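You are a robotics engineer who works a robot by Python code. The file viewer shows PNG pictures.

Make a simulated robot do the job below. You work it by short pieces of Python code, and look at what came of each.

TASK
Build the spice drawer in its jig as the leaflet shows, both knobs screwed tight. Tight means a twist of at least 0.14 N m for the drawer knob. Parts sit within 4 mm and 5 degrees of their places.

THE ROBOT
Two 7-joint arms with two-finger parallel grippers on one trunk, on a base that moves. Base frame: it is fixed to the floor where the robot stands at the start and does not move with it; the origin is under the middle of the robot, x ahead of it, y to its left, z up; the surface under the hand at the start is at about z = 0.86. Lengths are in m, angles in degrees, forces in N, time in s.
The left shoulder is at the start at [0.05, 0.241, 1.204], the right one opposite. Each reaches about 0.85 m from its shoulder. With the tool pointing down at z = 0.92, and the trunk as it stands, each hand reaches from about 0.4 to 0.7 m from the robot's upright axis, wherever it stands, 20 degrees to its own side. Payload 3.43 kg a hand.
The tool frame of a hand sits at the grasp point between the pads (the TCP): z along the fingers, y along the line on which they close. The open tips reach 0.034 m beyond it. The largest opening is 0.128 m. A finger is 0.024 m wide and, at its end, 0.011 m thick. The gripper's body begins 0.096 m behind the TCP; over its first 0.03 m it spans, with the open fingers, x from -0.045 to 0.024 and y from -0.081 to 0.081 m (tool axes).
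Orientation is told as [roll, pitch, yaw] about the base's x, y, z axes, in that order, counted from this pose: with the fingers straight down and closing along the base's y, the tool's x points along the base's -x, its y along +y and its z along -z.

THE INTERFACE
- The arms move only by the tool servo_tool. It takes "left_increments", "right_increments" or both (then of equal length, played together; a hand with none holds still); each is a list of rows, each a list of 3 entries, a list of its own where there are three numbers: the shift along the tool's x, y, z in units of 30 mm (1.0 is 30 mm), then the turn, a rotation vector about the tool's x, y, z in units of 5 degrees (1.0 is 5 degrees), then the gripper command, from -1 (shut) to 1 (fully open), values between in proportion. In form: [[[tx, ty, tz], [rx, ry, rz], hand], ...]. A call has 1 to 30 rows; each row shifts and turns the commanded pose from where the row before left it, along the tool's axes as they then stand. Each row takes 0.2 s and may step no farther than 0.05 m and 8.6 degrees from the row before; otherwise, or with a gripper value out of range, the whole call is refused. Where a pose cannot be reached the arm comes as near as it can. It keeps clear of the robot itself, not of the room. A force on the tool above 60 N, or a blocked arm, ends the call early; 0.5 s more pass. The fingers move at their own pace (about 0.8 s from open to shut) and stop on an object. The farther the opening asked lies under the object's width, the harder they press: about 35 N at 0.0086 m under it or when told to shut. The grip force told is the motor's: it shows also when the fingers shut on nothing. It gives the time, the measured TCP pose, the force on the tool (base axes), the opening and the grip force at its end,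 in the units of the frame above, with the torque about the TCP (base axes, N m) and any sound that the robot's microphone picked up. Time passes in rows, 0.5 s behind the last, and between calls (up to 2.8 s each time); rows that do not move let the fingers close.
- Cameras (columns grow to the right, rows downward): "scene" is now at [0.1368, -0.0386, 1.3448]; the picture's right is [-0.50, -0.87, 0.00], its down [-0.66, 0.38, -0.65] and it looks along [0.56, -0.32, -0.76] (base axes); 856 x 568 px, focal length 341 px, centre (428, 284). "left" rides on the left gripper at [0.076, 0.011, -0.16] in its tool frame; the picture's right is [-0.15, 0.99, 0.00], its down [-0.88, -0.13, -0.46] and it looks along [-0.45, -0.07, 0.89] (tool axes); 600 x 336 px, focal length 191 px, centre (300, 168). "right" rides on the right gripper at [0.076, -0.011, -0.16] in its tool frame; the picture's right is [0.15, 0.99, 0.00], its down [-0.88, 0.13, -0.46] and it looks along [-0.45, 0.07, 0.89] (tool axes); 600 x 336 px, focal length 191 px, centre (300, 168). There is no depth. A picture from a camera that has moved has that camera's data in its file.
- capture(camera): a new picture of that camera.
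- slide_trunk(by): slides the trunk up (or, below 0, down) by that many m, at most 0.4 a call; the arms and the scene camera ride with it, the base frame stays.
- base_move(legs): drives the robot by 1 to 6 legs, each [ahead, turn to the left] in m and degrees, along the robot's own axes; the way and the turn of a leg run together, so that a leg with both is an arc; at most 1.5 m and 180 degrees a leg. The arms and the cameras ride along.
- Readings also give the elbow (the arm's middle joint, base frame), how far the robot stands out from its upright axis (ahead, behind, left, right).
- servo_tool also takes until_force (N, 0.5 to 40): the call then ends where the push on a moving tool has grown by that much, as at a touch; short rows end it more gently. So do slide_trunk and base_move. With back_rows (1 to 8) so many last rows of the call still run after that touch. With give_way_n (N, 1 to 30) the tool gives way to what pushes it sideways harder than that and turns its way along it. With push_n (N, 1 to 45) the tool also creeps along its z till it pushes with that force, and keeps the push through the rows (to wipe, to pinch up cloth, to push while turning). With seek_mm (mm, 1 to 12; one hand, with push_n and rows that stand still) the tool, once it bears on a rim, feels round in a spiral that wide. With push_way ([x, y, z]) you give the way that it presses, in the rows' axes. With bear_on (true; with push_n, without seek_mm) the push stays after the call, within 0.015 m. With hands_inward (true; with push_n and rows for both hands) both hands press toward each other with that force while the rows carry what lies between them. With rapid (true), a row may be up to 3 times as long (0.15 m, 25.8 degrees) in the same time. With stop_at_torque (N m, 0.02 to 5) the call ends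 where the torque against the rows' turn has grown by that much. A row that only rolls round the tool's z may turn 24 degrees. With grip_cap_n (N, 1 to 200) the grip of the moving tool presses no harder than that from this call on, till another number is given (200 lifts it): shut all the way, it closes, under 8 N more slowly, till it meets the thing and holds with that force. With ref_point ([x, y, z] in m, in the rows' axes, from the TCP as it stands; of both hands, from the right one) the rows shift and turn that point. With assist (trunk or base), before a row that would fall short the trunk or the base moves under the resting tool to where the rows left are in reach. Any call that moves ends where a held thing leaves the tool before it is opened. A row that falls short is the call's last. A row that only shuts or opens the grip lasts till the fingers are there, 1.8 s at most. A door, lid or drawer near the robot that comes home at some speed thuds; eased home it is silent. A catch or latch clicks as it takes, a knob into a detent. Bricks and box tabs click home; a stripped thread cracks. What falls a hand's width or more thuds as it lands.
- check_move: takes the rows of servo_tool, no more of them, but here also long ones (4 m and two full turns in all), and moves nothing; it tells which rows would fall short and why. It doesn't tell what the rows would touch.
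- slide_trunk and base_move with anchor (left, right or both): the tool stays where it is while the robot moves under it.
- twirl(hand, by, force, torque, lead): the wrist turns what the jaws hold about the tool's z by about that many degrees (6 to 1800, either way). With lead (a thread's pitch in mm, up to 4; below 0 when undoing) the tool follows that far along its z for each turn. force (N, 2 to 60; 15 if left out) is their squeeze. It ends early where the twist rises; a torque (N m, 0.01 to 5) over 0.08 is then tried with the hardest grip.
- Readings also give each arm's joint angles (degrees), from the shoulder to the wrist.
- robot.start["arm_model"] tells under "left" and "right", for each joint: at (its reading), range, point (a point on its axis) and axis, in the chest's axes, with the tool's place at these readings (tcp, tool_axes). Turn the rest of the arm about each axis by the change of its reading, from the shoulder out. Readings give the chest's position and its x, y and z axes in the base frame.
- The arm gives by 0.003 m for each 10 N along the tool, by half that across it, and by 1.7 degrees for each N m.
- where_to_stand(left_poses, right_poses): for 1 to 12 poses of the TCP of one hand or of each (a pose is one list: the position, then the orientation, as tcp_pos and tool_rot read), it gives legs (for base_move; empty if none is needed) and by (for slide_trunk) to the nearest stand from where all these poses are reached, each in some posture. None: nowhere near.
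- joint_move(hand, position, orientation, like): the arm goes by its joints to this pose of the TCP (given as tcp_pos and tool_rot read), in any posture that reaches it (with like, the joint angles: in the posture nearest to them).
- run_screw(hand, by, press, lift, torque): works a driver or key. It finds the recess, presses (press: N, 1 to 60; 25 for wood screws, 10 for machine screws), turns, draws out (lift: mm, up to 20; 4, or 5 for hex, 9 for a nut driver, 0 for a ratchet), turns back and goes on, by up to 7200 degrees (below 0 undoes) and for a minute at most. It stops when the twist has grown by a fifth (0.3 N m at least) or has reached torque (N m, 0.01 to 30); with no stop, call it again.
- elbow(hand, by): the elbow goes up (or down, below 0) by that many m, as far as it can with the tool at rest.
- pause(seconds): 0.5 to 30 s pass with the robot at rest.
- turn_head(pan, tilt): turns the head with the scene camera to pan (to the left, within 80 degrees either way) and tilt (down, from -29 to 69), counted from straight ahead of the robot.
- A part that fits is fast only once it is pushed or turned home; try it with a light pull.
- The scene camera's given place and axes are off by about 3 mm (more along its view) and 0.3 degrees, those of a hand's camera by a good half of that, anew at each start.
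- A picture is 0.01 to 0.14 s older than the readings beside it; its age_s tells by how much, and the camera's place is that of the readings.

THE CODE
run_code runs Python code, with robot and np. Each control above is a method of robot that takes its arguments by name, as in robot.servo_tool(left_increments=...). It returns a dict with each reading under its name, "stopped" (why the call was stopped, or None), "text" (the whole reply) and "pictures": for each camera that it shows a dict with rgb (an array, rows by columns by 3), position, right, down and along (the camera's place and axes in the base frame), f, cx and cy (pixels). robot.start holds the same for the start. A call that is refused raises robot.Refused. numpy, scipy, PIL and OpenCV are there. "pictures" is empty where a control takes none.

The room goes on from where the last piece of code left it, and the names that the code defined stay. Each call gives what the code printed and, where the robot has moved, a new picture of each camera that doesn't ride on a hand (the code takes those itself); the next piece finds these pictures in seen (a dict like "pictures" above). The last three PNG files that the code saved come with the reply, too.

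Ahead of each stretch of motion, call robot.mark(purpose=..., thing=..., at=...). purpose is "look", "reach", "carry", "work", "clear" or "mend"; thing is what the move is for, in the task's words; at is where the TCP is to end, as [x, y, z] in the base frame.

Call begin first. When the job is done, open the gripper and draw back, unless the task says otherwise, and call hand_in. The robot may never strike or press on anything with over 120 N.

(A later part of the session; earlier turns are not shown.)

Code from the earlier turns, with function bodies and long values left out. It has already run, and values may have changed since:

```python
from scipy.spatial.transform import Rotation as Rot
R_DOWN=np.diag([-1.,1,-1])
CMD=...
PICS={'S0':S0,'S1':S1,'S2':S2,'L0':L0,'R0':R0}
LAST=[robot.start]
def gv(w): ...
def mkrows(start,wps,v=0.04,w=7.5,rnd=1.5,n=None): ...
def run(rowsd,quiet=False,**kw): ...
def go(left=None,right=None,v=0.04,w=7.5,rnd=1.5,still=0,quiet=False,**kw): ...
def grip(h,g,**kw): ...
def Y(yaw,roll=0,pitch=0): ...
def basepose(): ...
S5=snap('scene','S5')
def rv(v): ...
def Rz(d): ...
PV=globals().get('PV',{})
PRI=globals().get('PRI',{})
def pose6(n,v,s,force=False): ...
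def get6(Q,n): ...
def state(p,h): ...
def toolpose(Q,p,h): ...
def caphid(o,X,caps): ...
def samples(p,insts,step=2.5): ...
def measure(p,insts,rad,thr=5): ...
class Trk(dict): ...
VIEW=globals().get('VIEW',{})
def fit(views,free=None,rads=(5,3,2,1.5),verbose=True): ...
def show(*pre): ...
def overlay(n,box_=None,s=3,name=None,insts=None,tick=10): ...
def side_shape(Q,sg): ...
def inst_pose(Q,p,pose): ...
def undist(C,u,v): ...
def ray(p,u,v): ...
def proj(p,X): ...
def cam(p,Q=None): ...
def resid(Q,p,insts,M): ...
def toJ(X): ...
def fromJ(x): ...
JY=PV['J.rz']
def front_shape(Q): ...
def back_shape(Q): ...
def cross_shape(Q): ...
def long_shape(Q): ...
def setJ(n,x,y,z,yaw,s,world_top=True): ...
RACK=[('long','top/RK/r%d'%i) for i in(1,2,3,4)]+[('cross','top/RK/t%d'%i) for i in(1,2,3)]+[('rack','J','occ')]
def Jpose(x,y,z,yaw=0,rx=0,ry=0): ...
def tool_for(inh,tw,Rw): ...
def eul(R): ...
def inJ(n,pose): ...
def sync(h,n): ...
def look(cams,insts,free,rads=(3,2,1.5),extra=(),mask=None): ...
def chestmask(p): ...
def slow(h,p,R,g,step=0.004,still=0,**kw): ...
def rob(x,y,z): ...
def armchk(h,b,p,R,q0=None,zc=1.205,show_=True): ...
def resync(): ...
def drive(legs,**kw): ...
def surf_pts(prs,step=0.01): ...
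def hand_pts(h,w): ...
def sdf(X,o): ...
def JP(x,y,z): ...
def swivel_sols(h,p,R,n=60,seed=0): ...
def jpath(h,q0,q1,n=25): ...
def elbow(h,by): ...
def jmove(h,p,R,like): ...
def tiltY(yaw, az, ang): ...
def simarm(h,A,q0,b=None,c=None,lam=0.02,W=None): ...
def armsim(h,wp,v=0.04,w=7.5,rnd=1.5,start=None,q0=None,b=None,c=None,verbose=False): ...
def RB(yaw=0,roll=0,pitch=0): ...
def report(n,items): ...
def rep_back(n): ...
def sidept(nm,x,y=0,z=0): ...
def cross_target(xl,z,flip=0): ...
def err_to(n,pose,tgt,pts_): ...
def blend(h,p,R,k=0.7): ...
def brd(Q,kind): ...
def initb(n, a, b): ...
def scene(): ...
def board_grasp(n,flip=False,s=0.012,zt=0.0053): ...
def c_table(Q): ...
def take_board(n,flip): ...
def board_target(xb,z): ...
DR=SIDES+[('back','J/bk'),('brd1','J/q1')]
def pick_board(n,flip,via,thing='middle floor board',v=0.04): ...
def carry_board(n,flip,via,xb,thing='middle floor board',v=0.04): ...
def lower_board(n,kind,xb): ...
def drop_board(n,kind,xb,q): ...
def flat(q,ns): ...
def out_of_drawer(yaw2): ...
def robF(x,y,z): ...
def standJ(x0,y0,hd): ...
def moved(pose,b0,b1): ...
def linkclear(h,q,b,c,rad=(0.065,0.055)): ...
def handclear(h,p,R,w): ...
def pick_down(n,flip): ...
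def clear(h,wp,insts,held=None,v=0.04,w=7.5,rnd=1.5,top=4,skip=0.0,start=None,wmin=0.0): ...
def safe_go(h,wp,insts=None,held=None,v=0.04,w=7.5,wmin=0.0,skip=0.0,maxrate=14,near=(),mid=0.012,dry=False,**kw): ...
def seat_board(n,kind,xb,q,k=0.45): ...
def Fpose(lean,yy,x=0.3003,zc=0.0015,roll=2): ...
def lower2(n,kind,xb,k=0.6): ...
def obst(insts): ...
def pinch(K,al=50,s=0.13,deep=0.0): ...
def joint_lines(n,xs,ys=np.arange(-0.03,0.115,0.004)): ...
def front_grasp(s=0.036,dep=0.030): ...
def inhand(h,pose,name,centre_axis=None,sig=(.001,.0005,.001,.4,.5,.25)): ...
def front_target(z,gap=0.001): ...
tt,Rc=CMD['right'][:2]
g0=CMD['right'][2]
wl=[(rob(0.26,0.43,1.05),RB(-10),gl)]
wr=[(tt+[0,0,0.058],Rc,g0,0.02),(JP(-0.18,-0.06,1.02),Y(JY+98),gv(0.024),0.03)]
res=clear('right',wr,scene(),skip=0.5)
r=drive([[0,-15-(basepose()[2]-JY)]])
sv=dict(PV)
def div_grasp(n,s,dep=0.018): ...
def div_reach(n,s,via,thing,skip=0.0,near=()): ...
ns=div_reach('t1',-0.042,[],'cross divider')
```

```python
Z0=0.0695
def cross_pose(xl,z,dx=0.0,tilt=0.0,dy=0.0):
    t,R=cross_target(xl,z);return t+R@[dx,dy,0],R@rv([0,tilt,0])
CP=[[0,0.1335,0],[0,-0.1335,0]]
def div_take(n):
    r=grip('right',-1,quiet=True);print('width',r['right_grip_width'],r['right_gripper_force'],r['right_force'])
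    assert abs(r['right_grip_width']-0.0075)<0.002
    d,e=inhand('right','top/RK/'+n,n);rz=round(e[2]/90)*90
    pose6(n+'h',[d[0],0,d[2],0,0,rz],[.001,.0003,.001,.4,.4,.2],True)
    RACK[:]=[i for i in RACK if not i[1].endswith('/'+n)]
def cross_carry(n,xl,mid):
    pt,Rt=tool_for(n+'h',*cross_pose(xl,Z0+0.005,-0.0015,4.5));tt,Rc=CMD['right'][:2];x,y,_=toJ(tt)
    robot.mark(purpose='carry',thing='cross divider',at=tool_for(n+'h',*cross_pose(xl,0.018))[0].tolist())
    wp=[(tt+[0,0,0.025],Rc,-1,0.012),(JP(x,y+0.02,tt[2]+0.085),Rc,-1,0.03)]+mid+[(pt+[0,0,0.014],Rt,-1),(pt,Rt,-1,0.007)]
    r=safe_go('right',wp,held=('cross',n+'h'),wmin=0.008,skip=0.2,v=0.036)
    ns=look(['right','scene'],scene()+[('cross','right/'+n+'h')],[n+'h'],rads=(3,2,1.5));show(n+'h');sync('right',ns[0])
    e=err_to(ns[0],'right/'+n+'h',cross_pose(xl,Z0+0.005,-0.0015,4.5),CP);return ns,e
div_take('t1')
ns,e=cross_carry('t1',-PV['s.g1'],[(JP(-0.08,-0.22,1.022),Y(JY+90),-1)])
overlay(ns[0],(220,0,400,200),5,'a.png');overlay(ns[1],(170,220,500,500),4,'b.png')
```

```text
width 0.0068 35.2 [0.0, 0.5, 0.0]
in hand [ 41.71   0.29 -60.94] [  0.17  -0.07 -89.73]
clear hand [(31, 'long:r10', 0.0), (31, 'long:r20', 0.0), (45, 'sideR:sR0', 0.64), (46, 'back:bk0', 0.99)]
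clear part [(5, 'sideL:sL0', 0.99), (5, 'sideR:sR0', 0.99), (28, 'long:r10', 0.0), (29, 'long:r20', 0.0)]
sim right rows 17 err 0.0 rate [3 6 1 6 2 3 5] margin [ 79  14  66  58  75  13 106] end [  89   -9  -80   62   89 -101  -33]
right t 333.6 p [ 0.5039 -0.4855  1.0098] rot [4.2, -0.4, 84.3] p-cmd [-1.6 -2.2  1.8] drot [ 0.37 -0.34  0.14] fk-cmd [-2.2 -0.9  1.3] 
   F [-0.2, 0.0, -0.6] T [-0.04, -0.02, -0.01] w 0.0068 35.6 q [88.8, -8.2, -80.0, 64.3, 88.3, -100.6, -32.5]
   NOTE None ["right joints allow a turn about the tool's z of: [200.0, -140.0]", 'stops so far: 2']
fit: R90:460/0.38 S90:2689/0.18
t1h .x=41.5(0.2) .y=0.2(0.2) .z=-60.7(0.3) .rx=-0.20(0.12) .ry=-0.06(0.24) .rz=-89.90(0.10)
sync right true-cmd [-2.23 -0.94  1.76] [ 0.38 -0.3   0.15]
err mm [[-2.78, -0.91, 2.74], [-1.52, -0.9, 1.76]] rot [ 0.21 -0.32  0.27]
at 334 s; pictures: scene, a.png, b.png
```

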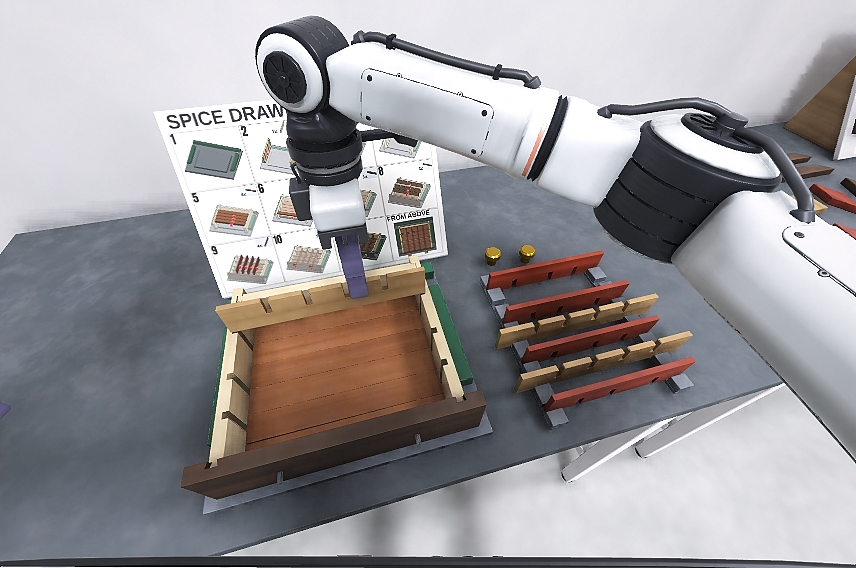

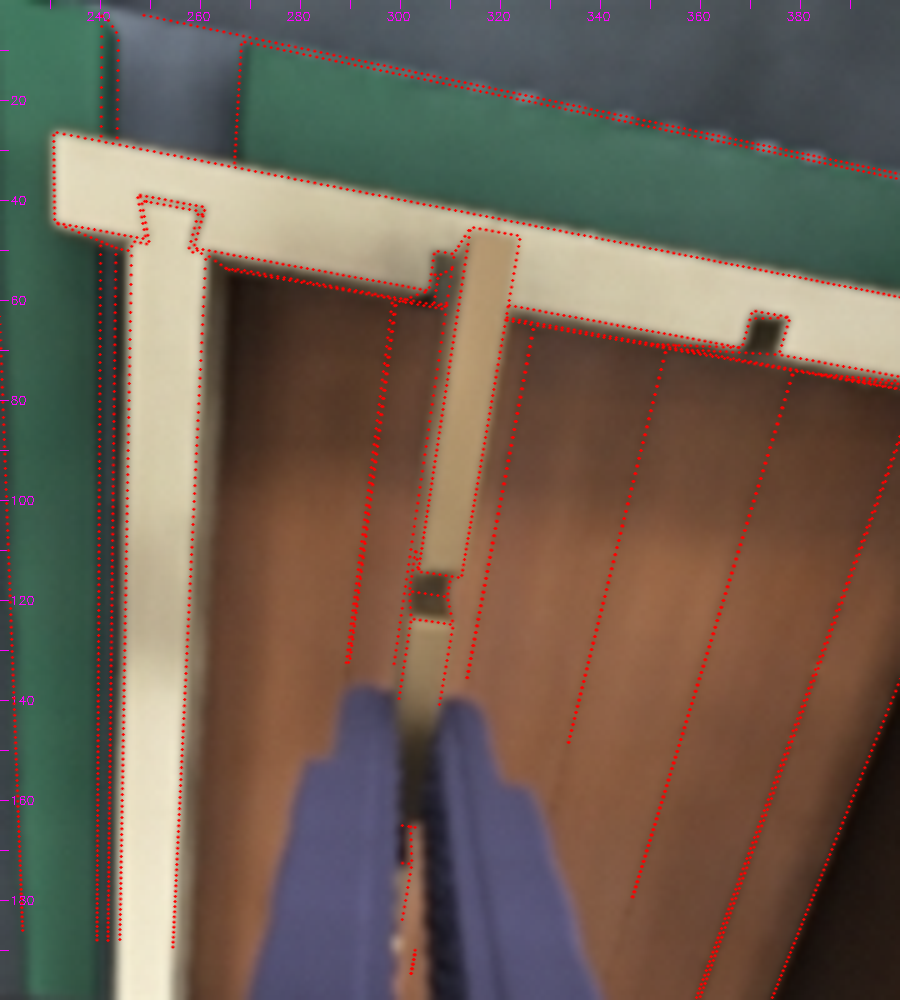

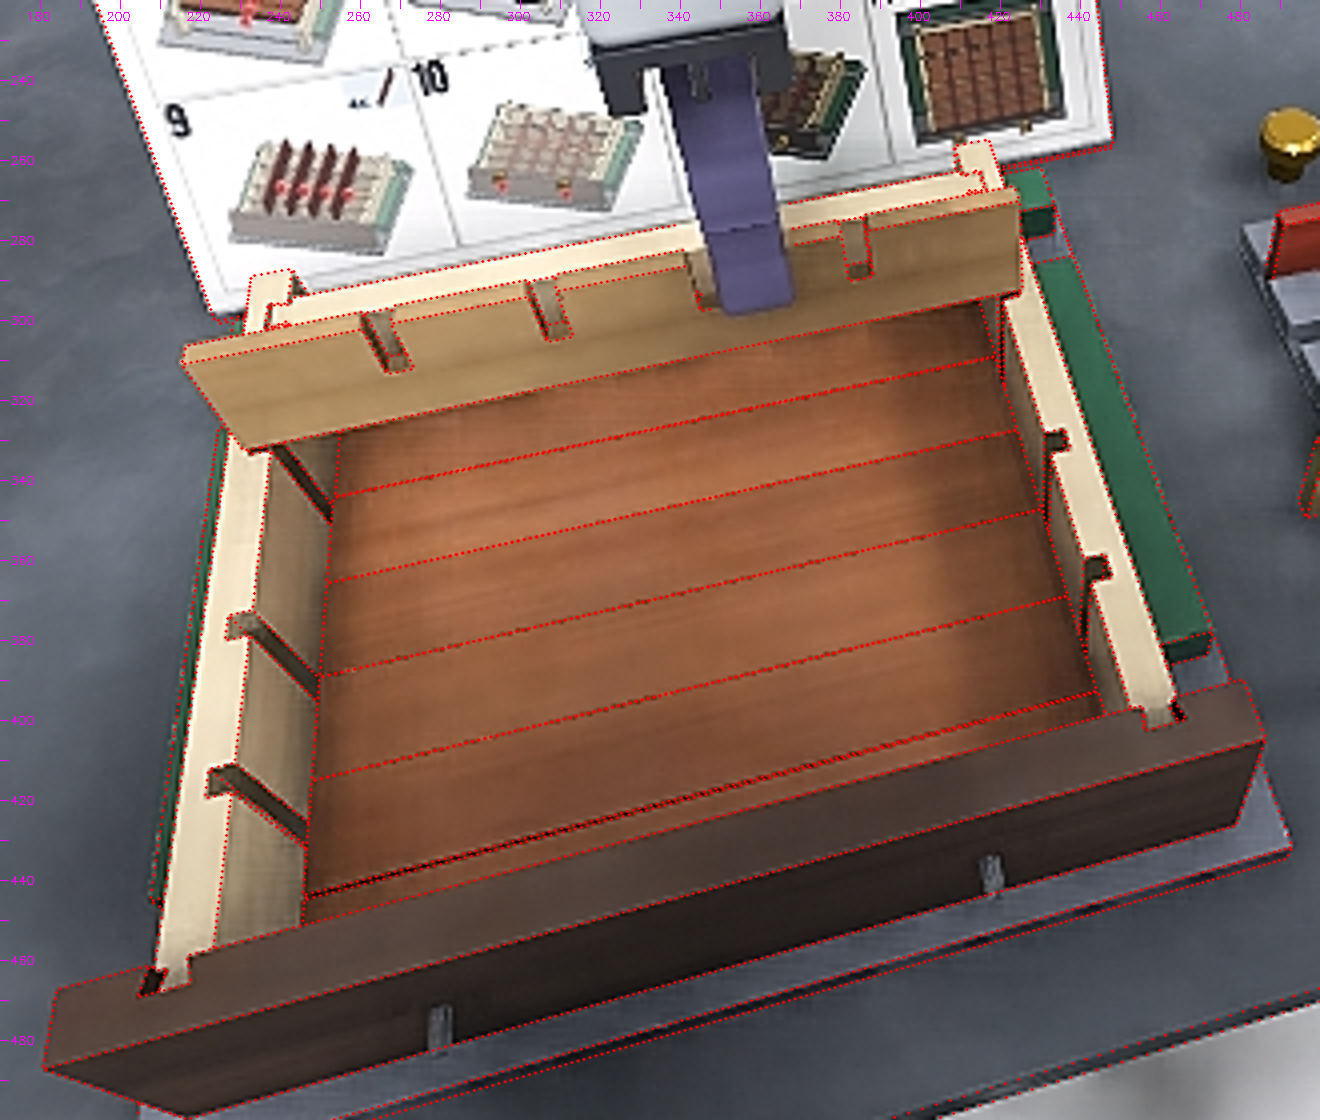

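```python
fit(ns+['S89','S88'],free=['sL','sR','s.g1','s.g2','s.g3','s.gw','s.gd','c.w','c.t','c.H','t1h',state(PICS[ns[0]],'right')],rads=(2,1.5));show('s.g');show('c.');show('sL.');show('sR.');show('t1h');sync('right',ns[0])
def approach(n,kind,tgt,pts,k=0.7,step=0.002,extra=()):
    pt,Rt=tool_for(n+'h',*tgt);p0=CMD['right'][0];R1=blend('right',pt,Rt,k)[1]
    t,R=get6(PV,n+'h');t0=p0+(CMD['right'][1]@R_DOWN)@t;t1=np.r_[t0[:2]+k*(tgt[0][:2]-t0[:2]),tgt[0][2]]
    r=slow('right',t1-(R1@R_DOWN)@t,R1,-1,step=step,until_force=3,quiet=True)
    n2=look(['right','scene'],scene()+[(kind,'right/'+n+'h')],[n+'h'],rads=(2,1.5),extra=extra);sync('right',n2[0]);show(n+'h')
    return n2,err_to(n2[0],'right/'+n+'h',tgt,pts)
xl=-PV['s.g1']
n2,e=approach('t1','cross',cross_pose(xl,Z0+0.0025,-0.0015,4.5),CP,extra=ns)
```

```text
fit: R90:472/0.35 S90:2692/0.18 S89:3230/0.20 S88:2550/0.22
s.g 1=80.4(0.3) 2=150.3(0.2) 3=200.2(0.3) w=8.6(0.2) d=6.9(0.3)
c. t=8.0(0.1) H=45.4(0.1) w=136.3(0.1) s1=25.9(0.0) s2=77.9(0.0) sw=8.8(0.1) sd=22.7(0.2)
sL. x=-0.6(0.2) y=137.5(0.1) z=0.0(0.0) rx=0.00(0.00) ry=0.00(0.00) rz=-0.08(0.04)
sR. x=-0.5(0.2) y=-137.9(0.1) z=0.0(0.0) rx=0.00(0.00) ry=0.00(0.00) rz=-0.20(0.05)
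t1h .x=41.5(0.2) .y=0.3(0.2) .z=-60.7(0.3) .rx=-0.18(0.12) .ry=-0.06(0.24) .rz=-89.87(0.10)
sync right true-cmd [0.02 0.01 0.04] [-0. -0.  0.]
fit: R91:460/0.37 S91:2631/0.18 R90:465/0.36 S90:2688/0.18
sync right true-cmd [0.37 0.04 0.02] [-0.18  0.22  0.17]
t1h .x=41.5(0.1) .y=0.4(0.2) .z=-60.6(0.1) .rx=-0.10(0.08) .ry=-0.03(0.19) .rz=-89.83(0.07)
err mm [[-1.34, -0.48, -0.14], [0.01, -0.47, 0.11]] rot [-0.05  0.13  0.29]
at 335 s; pictures: scene
```

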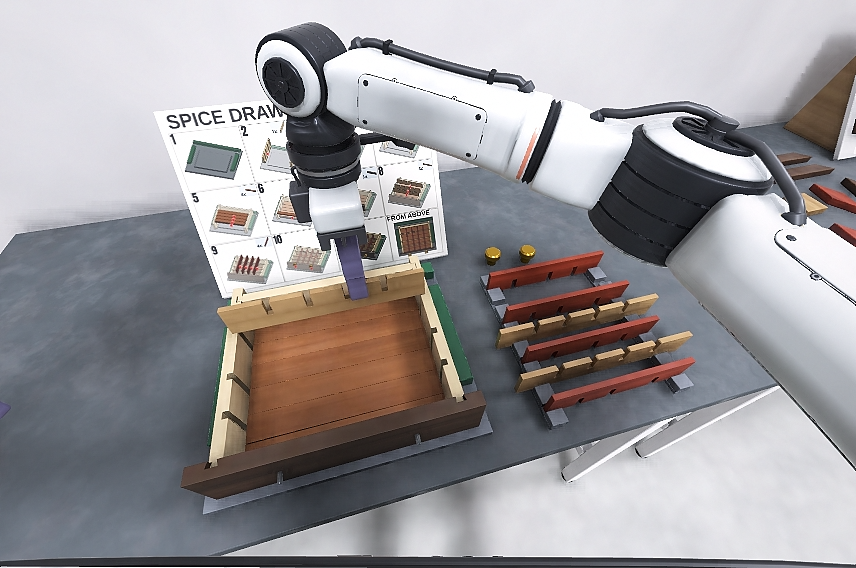

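```python
def rows_through(h,poses,g=-1):
    st=[CMD[h][0],CMD[h][1],CMD[h][2]];rows=[]
    for (p,R),n in poses:
        rows+=mkrows(st,[(p,R,g)],rnd=0,n=n);st=[p,R,g]
    return rows
def cross_in(n,xl):
    T=lambda z,dx,tl:tool_for(n+'h',*cross_pose(xl,Z0+z,dx,tl))
    rows=rows_through('right',[(T(-0.0013,-0.0015,4.5),3),(T(-0.0016,0.0009,4.5),3),(T(-0.004,0.0005,3),2),(T(-0.009,0.0001,0),3)])
    r=run({'right':rows},until_force=11)
    n2=look(['right','scene'],scene()+[('cross','right/'+n+'h')],[n+'h'],rads=(2,1.5));show(n+'h')
    t,R=toolpose(PV,PICS[n2[0]],'right');print('true-cmd',np.round(Rz(-JY)@(t-CMD['right'][0])*1e3,2))
    return n2,err_to(n2[0],'right/'+n+'h',cross_pose(xl,Z0-0.009),CP)
robot.mark(purpose='work',thing='cross divider',at=tool_for('t1h',*cross_pose(xl,0.018))[0].tolist())
n2,e=cross_in('t1',xl)
overlay(n2[0],(220,0,400,200),5,'a.png');overlay(n2[1],(190,250,460,400),5,'b.png')
```

```text
right t 337.3 p [ 0.5031 -0.4838  0.9951] rot [0.1, -0.2, 84.0] p-cmd [ 0.6 -0.8  1.3] drot [ 0.1   0.06 -0.01] fk-cmd [ 1.3 -0.6  0.7] 
   F [0.7, -0.3, -1.2] T [-0.06, -0.01, 0.0] w 0.0068 34.9 q [87.4, -6.3, -81.4, 70.0, 84.7, -97.4, -28.9]
   NOTE None ["right joints allow a turn about the tool's z of: [200.0, -140.0]", 'stops so far: 2']
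fit: R92:500/0.28 S92:2718/0.19
t1h .x=41.4(0.1) .y=0.3(0.2) .z=-60.6(0.3) .rx=-0.23(0.13) .ry=0.06(0.24) .rz=-89.84(0.10)
true-cmd [0.64 0.05 0.86]
err mm [[0.81, 0.03, 0.74], [0.58, 0.03, 1.04]] rot [-0.06  0.2  -0.05]
at 337 s; pictures: scene, a.png, b.png
```

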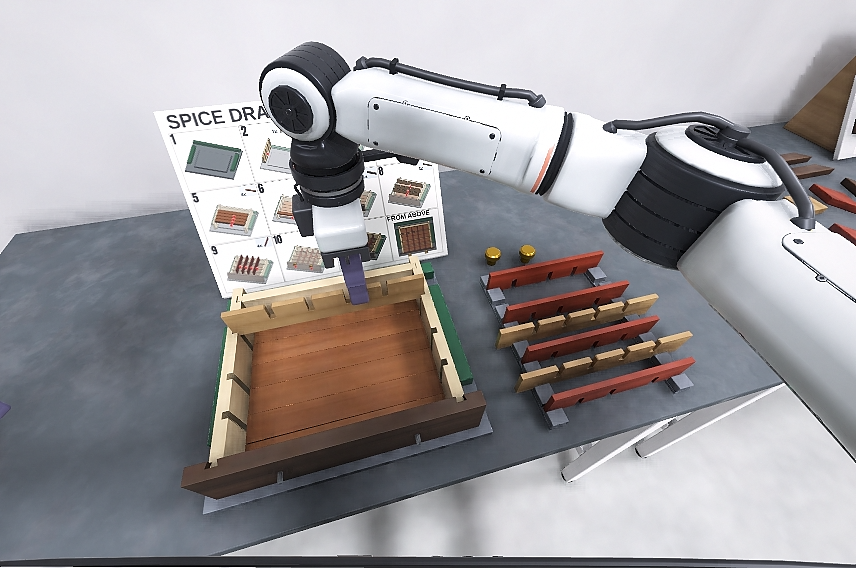

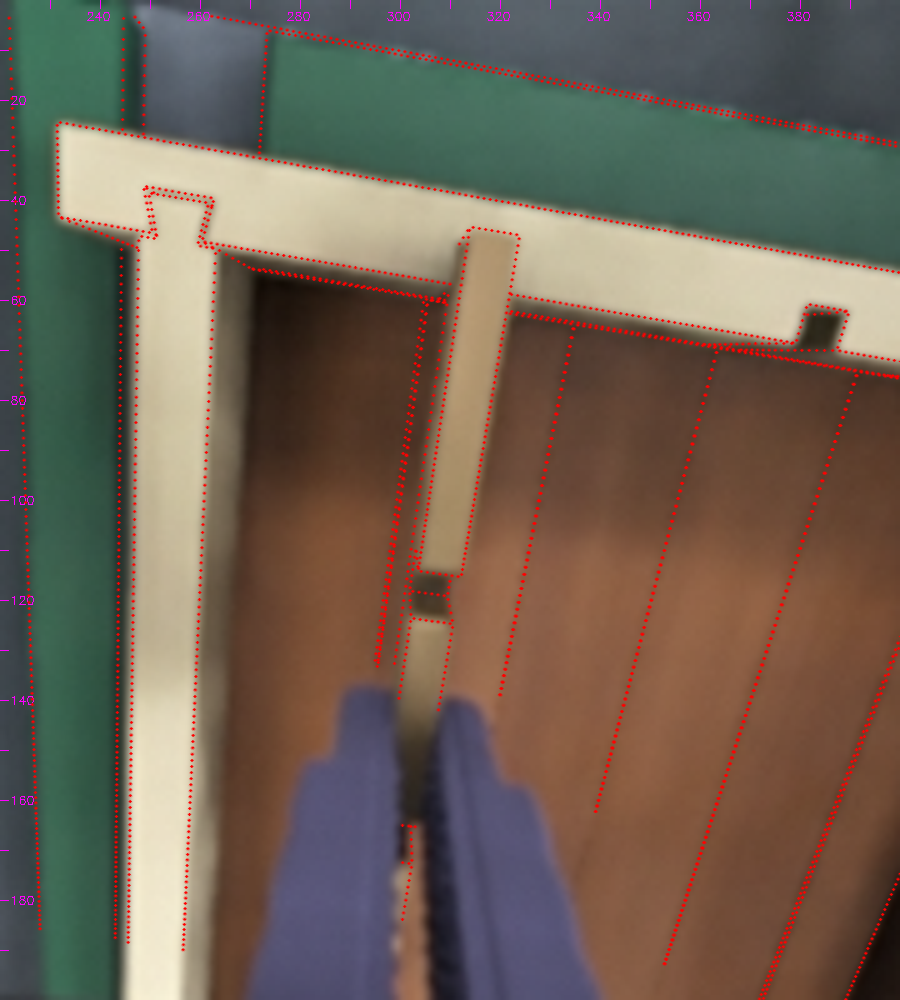

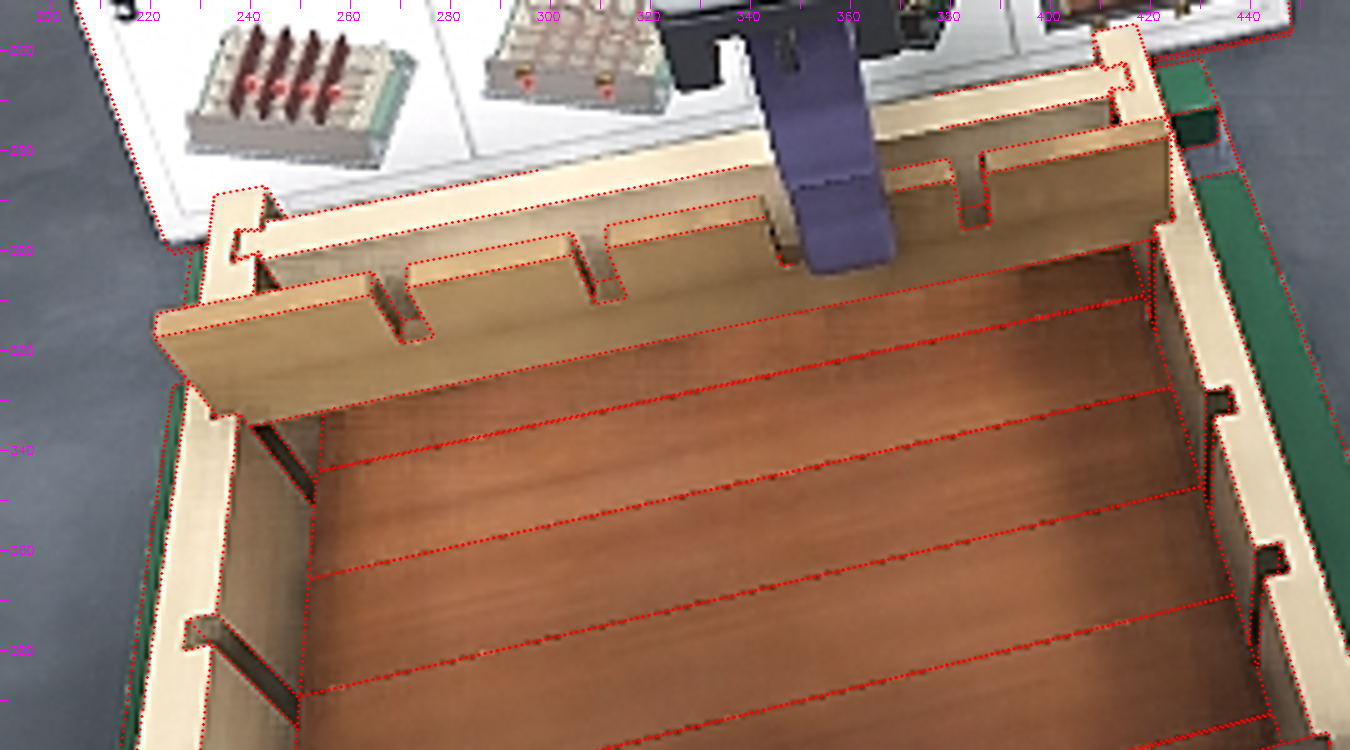

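```python
def cross_down(n,xl,n2,dx=0.0003):
    sync('right',n2[0]);T=lambda z:tool_for(n+'h',*cross_pose(xl,z,dx,0))
    rows=rows_through('right',[(T(Z0-0.014),1),(T(0.024),7),(T(0.0155),5)])
    r=run({'right':rows},until_force=6)
    n2=look(['right','scene'],scene()+[('cross','right/'+n+'h')],[n+'h'],rads=(2,1.5));show(n+'h');sync('right',n2[0])
    return n2,err_to(n2[0],'right/'+n+'h',cross_pose(xl,0.018),CP)
n2,e=cross_down('t1',xl,n2)
overlay(n2[0],(220,0,400,200),5,'a.png');overlay(n2[1],(190,250,460,400),5,'b.png')
```

```text
sync right true-cmd [ 0.64 -0.02  0.86] [ 0.08  0.11 -0.04]
right t 340.8 p [ 0.5021 -0.4837  0.9511] rot [-0.3, -0.3, 84.1] p-cmd [-0.4 -0.7  2.4] drot [ 0.04 -0.25  0.08] fk-cmd [-0.9 -0.8  3.4] 
   F [0.5, -0.6, 0.9] T [0.0, 0.01, 0.03] w 0.0068 35.1 q [84.7, -5.6, -85.3, 71.0, 83.3, -92.8, -28.5]
   NOTE stopped in row 13 (right hand): the force on the tool changed by as much as was asked; the commanded pose now lies on the row's line, as far along as the tool got ["right joints allow a turn about the tool's z of: [200.0, -140.0]", 'stops so far: 2', "stopped in row 13 (right hand): the force on the tool changed by as much as was asked; the commanded pose now lies on the row's line, as far along as the tool got"]
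fit: R93:628/0.43 S93:2652/0.20
t1h .x=41.4(0.2) .y=0.2(0.2) .z=-60.9(0.3) .rx=-0.22(0.17) .ry=-0.15(0.27) .rz=-89.91(0.12)
sync right true-cmd [ 0.27  0.89 -0.05] [-0.03  0.07 -0.11]
err mm [[0.68, 0.27, -0.31], [0.2, 0.27, -0.5]] rot [ 0.04 -0.38 -0.1 ]
at 341 s; pictures: scene, a.png, b.png
```

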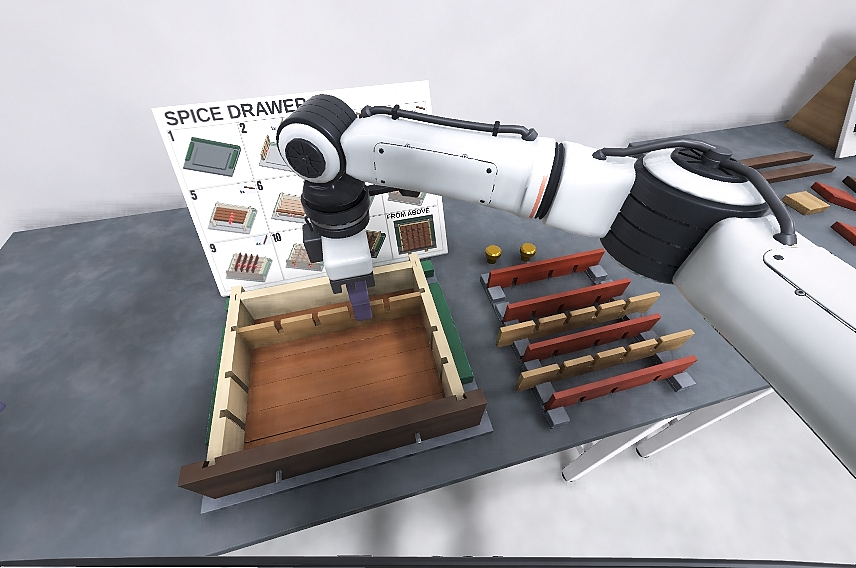

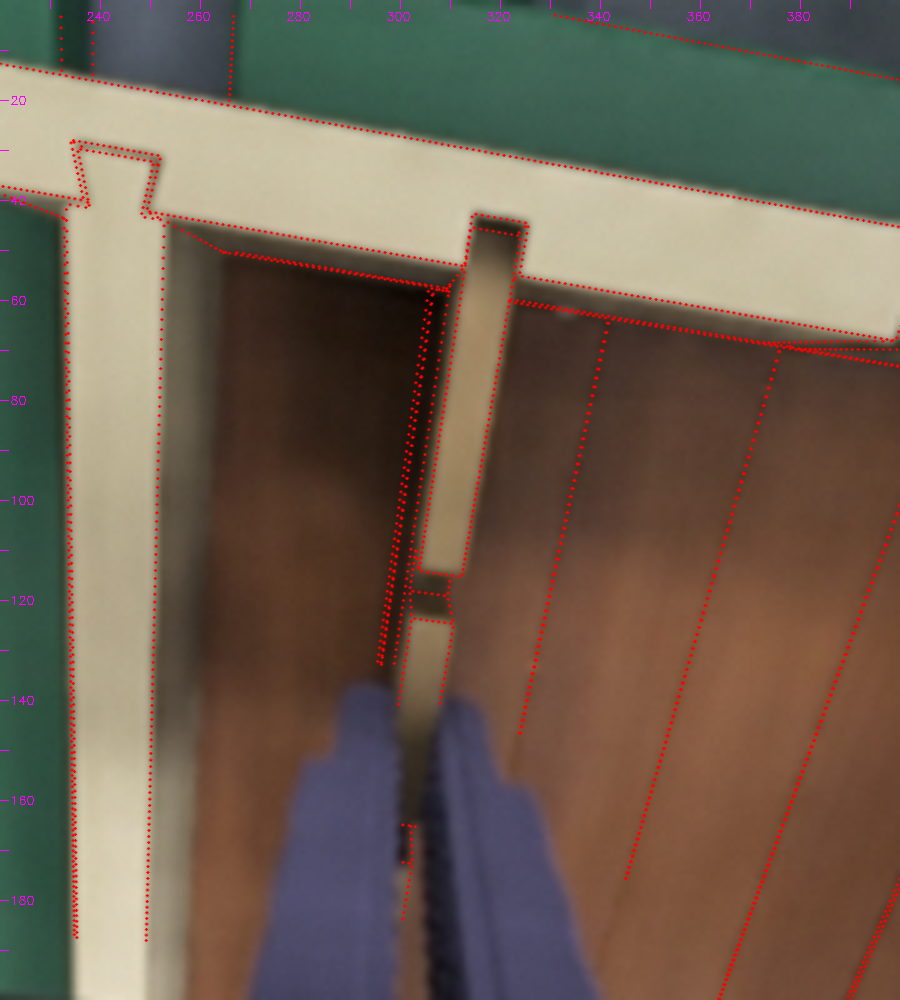

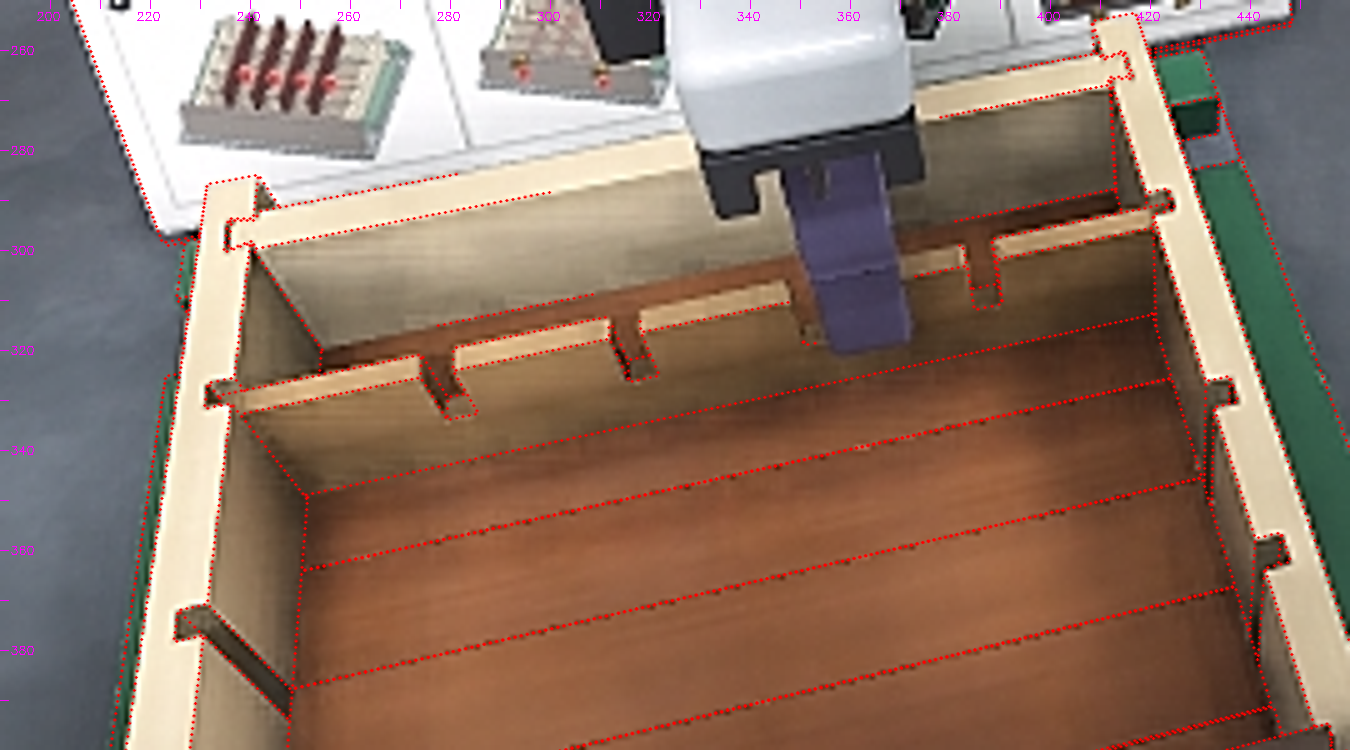

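```python
def div_release(n,kind,name,n2,thing):
    t,R=inst_pose(PV,PICS[n2[0]],'right/'+n+'h');tj=toJ(t);ez=eul(get6(PV,'J')[1].T@R)[2]
    robot.mark(purpose='clear',thing=thing,at=(CMD['right'][0]+[0,0,0.05]).tolist())
    r=grip('right',gv(0.018),quiet=True);print(r['right_grip_width'],r['right_force'])
    pose6(name,[tj[0],tj[1],0.0178,0,0,ez],[.0006,.0008,.0005,.3 if kind=='long' else 0,.3 if kind=='cross' else 0,.15],True);DR.append((kind,'J/'+name))
    tt,Rc=CMD['right'][:2]
    return [(tt+[0,0,0.045],Rc,gv(0.018),0.018)]
out=div_release('t1','cross','c1',n2,'cross divider')
ns=div_reach('t2',-0.042,out+[(JP(-0.10,-0.14,1.005),Y(JY+90),gv(0.02)),(JP(-0.15,-0.33,0.99),Y(JY+90),gv(0.021))],'cross divider',skip=0.18)
fit([ns[1]],free=['c1'],rads=(2,1.5));show('c1');overlay(ns[0],(200,0,420,200),5,'a.png')
```

```text
0.0181 [-0.5, 0.9, 0.5]
clear hand [(6, 'cross:t20', 0.96), (12, 'long:r20', 0.99), (12, 'long:r30', 0.99), (24, 'cross:c10', 0.0)]
clear hand [(6, 'cross:t20', 0.96), (12, 'long:r20', 0.99), (12, 'long:r30', 0.99), (24, 'cross:c10', 0.0)]
sim right rows 19 err 0.0 rate [2 6 1 6 1 2 6] margin [ 81  17  62  40  76  16 113] end [ 78  55 -81 101  83 -90 -59]
right t 345.6 p [ 0.3849 -0.8432  0.928 ] rot [0.2, -0.1, 84.0] p-cmd [-0.9 -0.2  0. ] drot [ 0.12  0.19 -0.15] fk-cmd [-0.4  0.5  0.1] 
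   F [0.1, -0.6, 0.2] T [-0.01, -0.01, 0.0] w 0.0209 0.0 q [77.3, 54.5, -80.0, 101.2, 82.8, -91.2, -58.8]
   NOTE None ["right joints allow a turn about the tool's z of: [230.0, -110.0]", 'stops so far: 2']
fit: R94:509/0.43 S94:3246/0.21
sync right true-cmd [-0.52  1.3   0.18] [ 0.07  0.18 -0.18]
grasp err [-0.58  1.35  0.18] [ 0.07  0.18 -0.18]
fit: S94:3248/0.20
c1 .x=-80.9(0.3) .y=0.2(0.2) .z=17.6(0.4) .rx=0.00(0.00) .ry=0.02(0.25) .rz=-0.10(0.06)
at 346 s; pictures: scene, a.png
```

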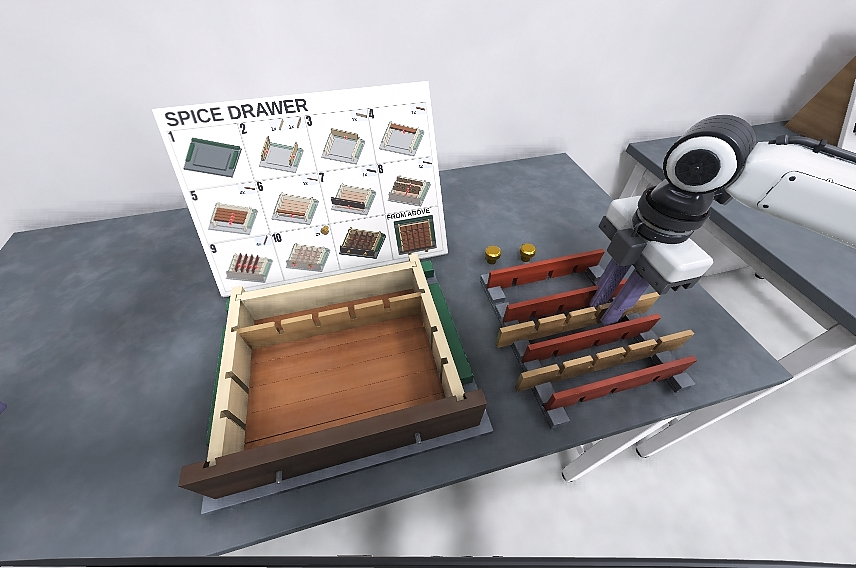

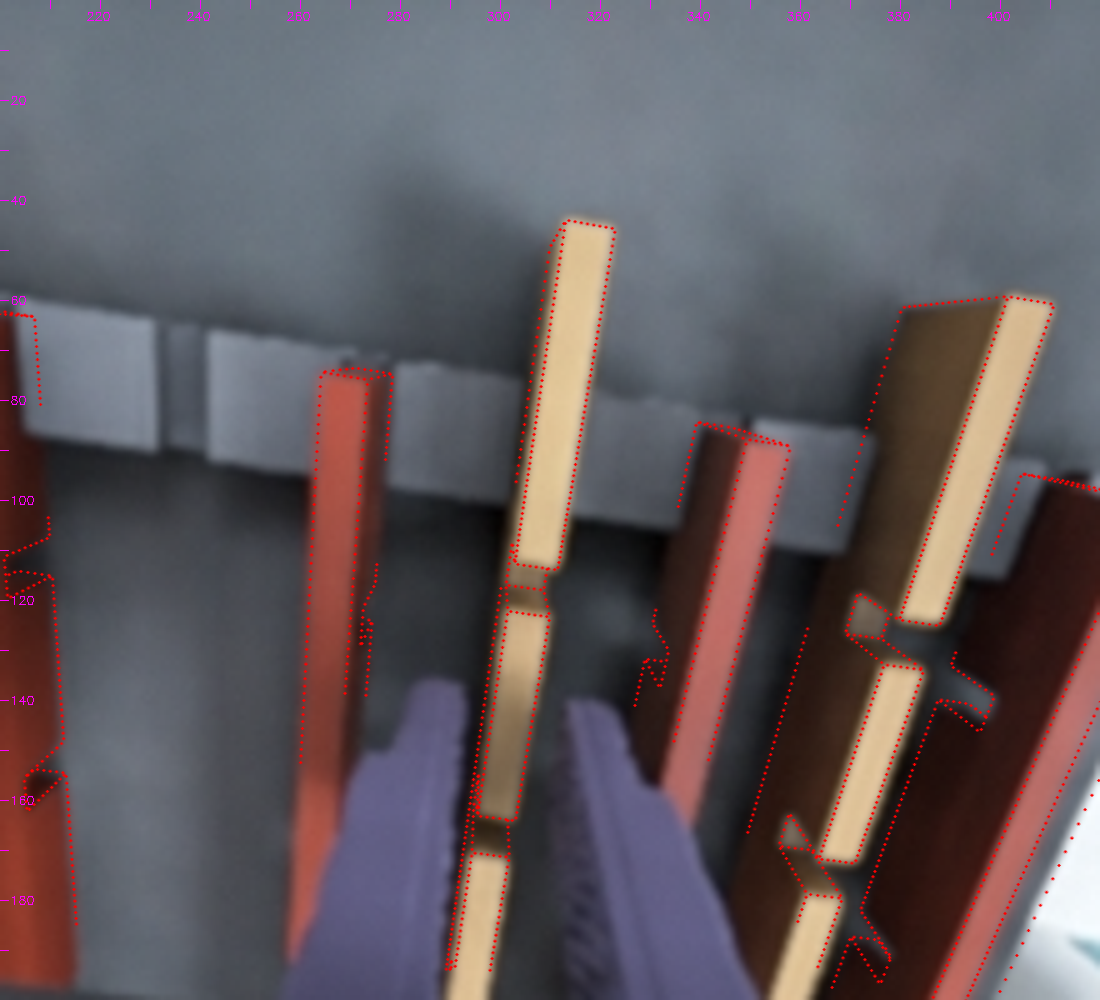

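```python
div_take('t2');xl=-PV['s.g2']
ns,e=cross_carry('t2',xl,[(JP(-0.152,-0.22,1.022),Y(JY+90),-1)])
overlay(ns[0],(220,0,400,200),5,'a.png');overlay(ns[1],(170,220,500,500),4,'b.png')
```

```text
width 0.007 35.2 [-0.2, -1.0, 0.9]
in hand [ 40.61  -0.66 -61.56] [ -0.05  -0.28 -89.82]
clear hand [(31, 'long:r30', 0.0), (32, 'long:r20', 0.0), (45, 'sideR:sR0', 0.64), (60, 'cross:t30', 0.0)]
clear part [(5, 'sideL:sL0', 0.99), (5, 'sideR:sR0', 0.99), (28, 'long:r30', 0.0), (29, 'long:r20', 0.0)]
sim right rows 17 err 0.0 rate [3 6 1 6 2 3 6] margin [ 80  20  66  38  71  13 113] end [  89   -2  -81   84   92 -100  -18]
right t 350.3 p [ 0.4349 -0.4771  1.0084] rot [4.1, -0.1, 84.3] p-cmd [-1.  -2.1 -0.3] drot [ 0.06 -0.41  0.12] fk-cmd [-2.2 -0.6  0.6] 
   F [-0.5, -0.5, -1.4] T [-0.04, 0.01, 0.05] w 0.007 34.9 q [89.7, -1.9, -81.4, 84.6, 92.9, -99.7, -18.1]
   NOTE None ["right joints allow a turn about the tool's z of: [190.0, -150.0]", 'stops so far: 2']
fit: R95:587/0.33 S95:2756/0.17
t2h .x=40.6(0.1) .y=0.3(0.2) .z=-61.6(0.3) .rx=0.09(0.11) .ry=-0.06(0.22) .rz=-89.90(0.08)
sync right true-cmd [-0.4  -0.42 -0.71] [ 0.03 -0.39  0.19]
err mm [[-1.03, -0.42, -0.35], [0.28, -0.42, -1.12]] rot [ 0.17 -0.45  0.28]
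at 350 s; pictures: scene, a.png, b.png
```

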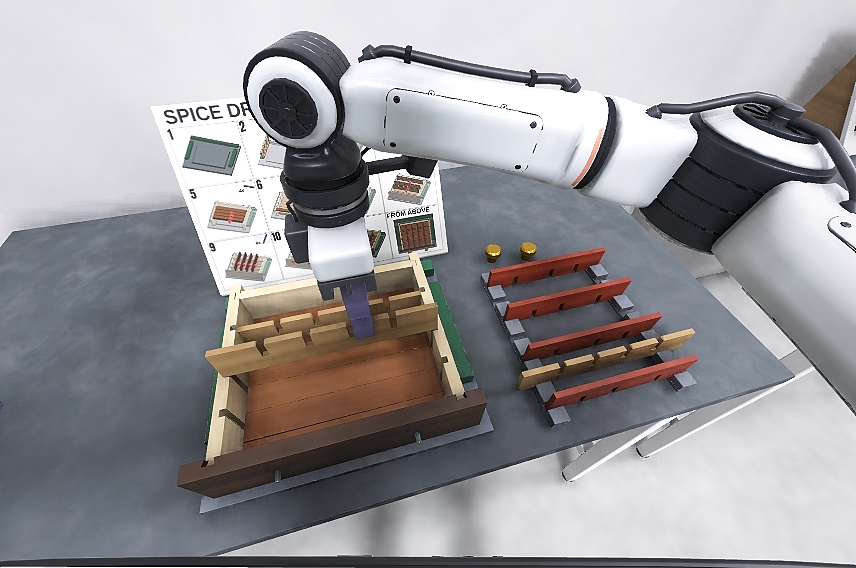

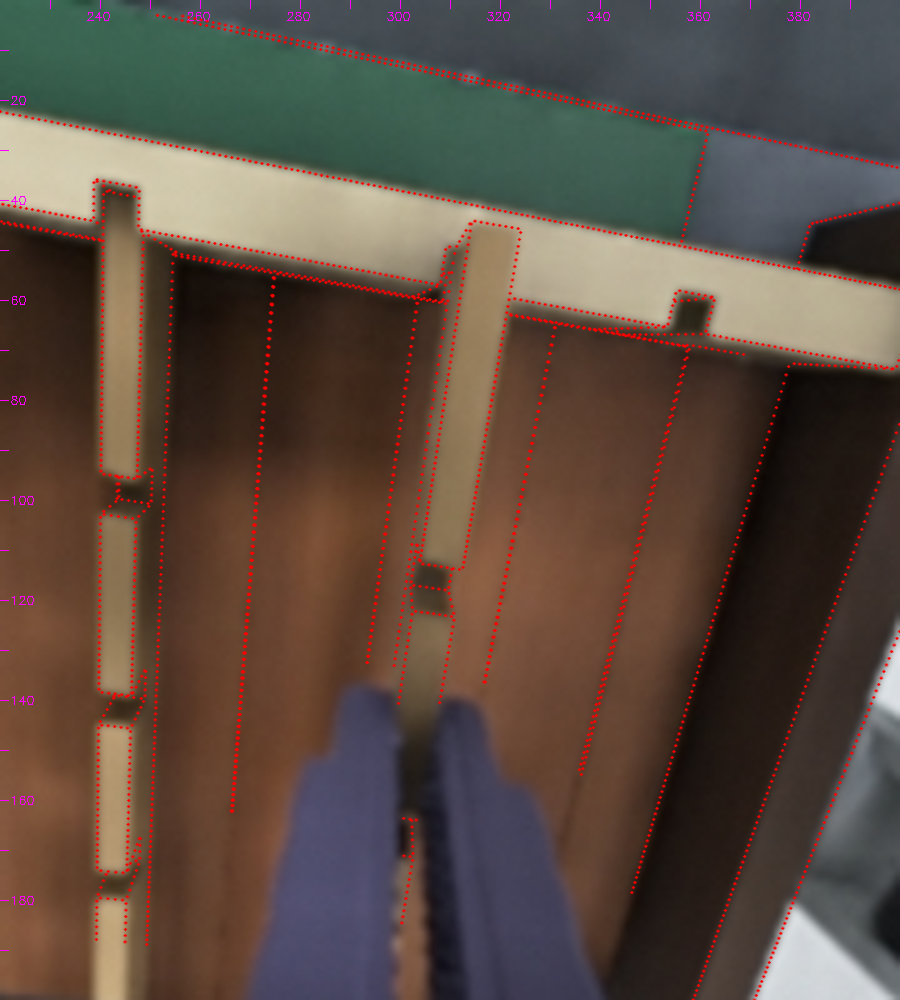

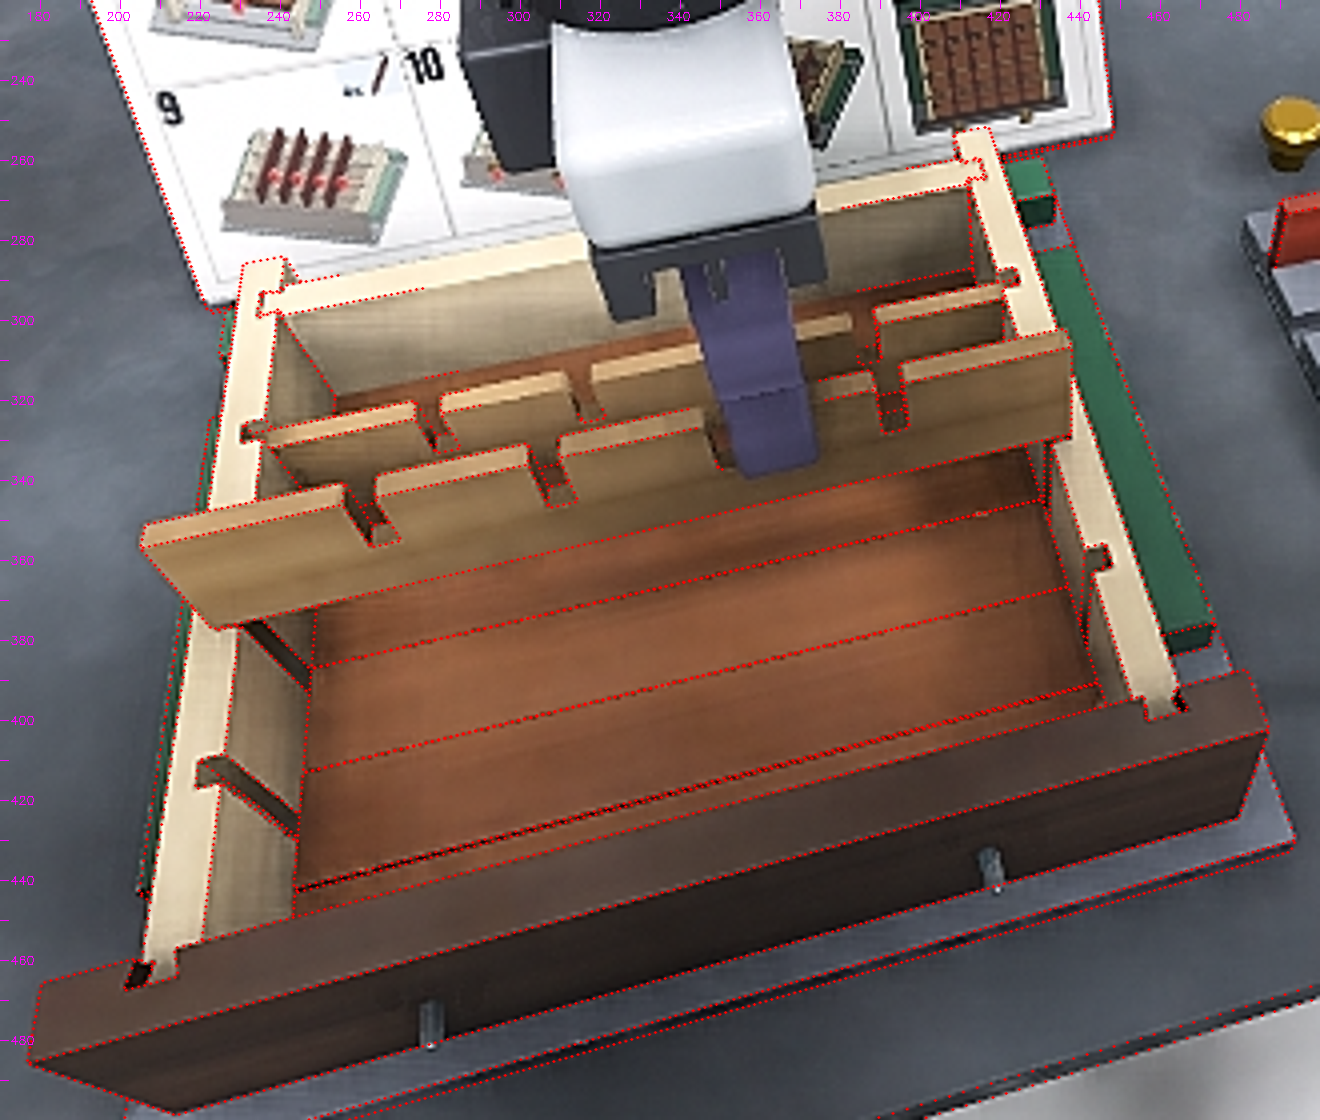

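```python
def cross_seat(n,xl):
    robot.mark(purpose='work',thing='cross divider',at=tool_for(n+'h',*cross_pose(xl,0.018))[0].tolist())
    n2,e=cross_in(n,xl)
    if LAST[0]['stopped'] or e[:,2].max()>3 or np.linalg.norm(LAST[0]['right_force'])>6: return n2,None
    return cross_down(n,xl,n2,dx=0.0002)
n2,e=cross_seat('t2',xl)
overlay(n2[0],(220,0,400,200),5,'a.png');overlay(n2[1],(190,270,480,450),5,'b.png')
```

```text
right t 353.0 p [ 0.4327 -0.4754  0.9948] rot [0.4, 0.3, 84.1] p-cmd [-0.3 -0.8 -0.2] drot [-0.18  0.36  0.01] fk-cmd [-1.5 -0.8  1.3] 
   F [0.4, -0.2, -0.9] T [-0.02, 0.06, 0.03] w 0.007 34.9 q [89.0, -0.9, -83.0, 89.1, 89.2, -97.5, -14.9]
   NOTE None ["right joints allow a turn about the tool's z of: [190.0, -150.0]", 'stops so far: 2']
fit: R96:629/0.38 S96:2650/0.17
t2h .x=42.4(0.2) .y=0.0(0.2) .z=-60.3(0.3) .rx=1.78(0.15) .ry=-0.10(0.23) .rz=-90.22(0.09)
true-cmd [ 0.17 -0.36 -0.21]
err mm [[0.97, 1.18, 4.2], [-0.56, 1.27, -2.42]] rot [ 1.42  0.29 -0.33]
at 353 s; pictures: scene, a.png, b.png
```

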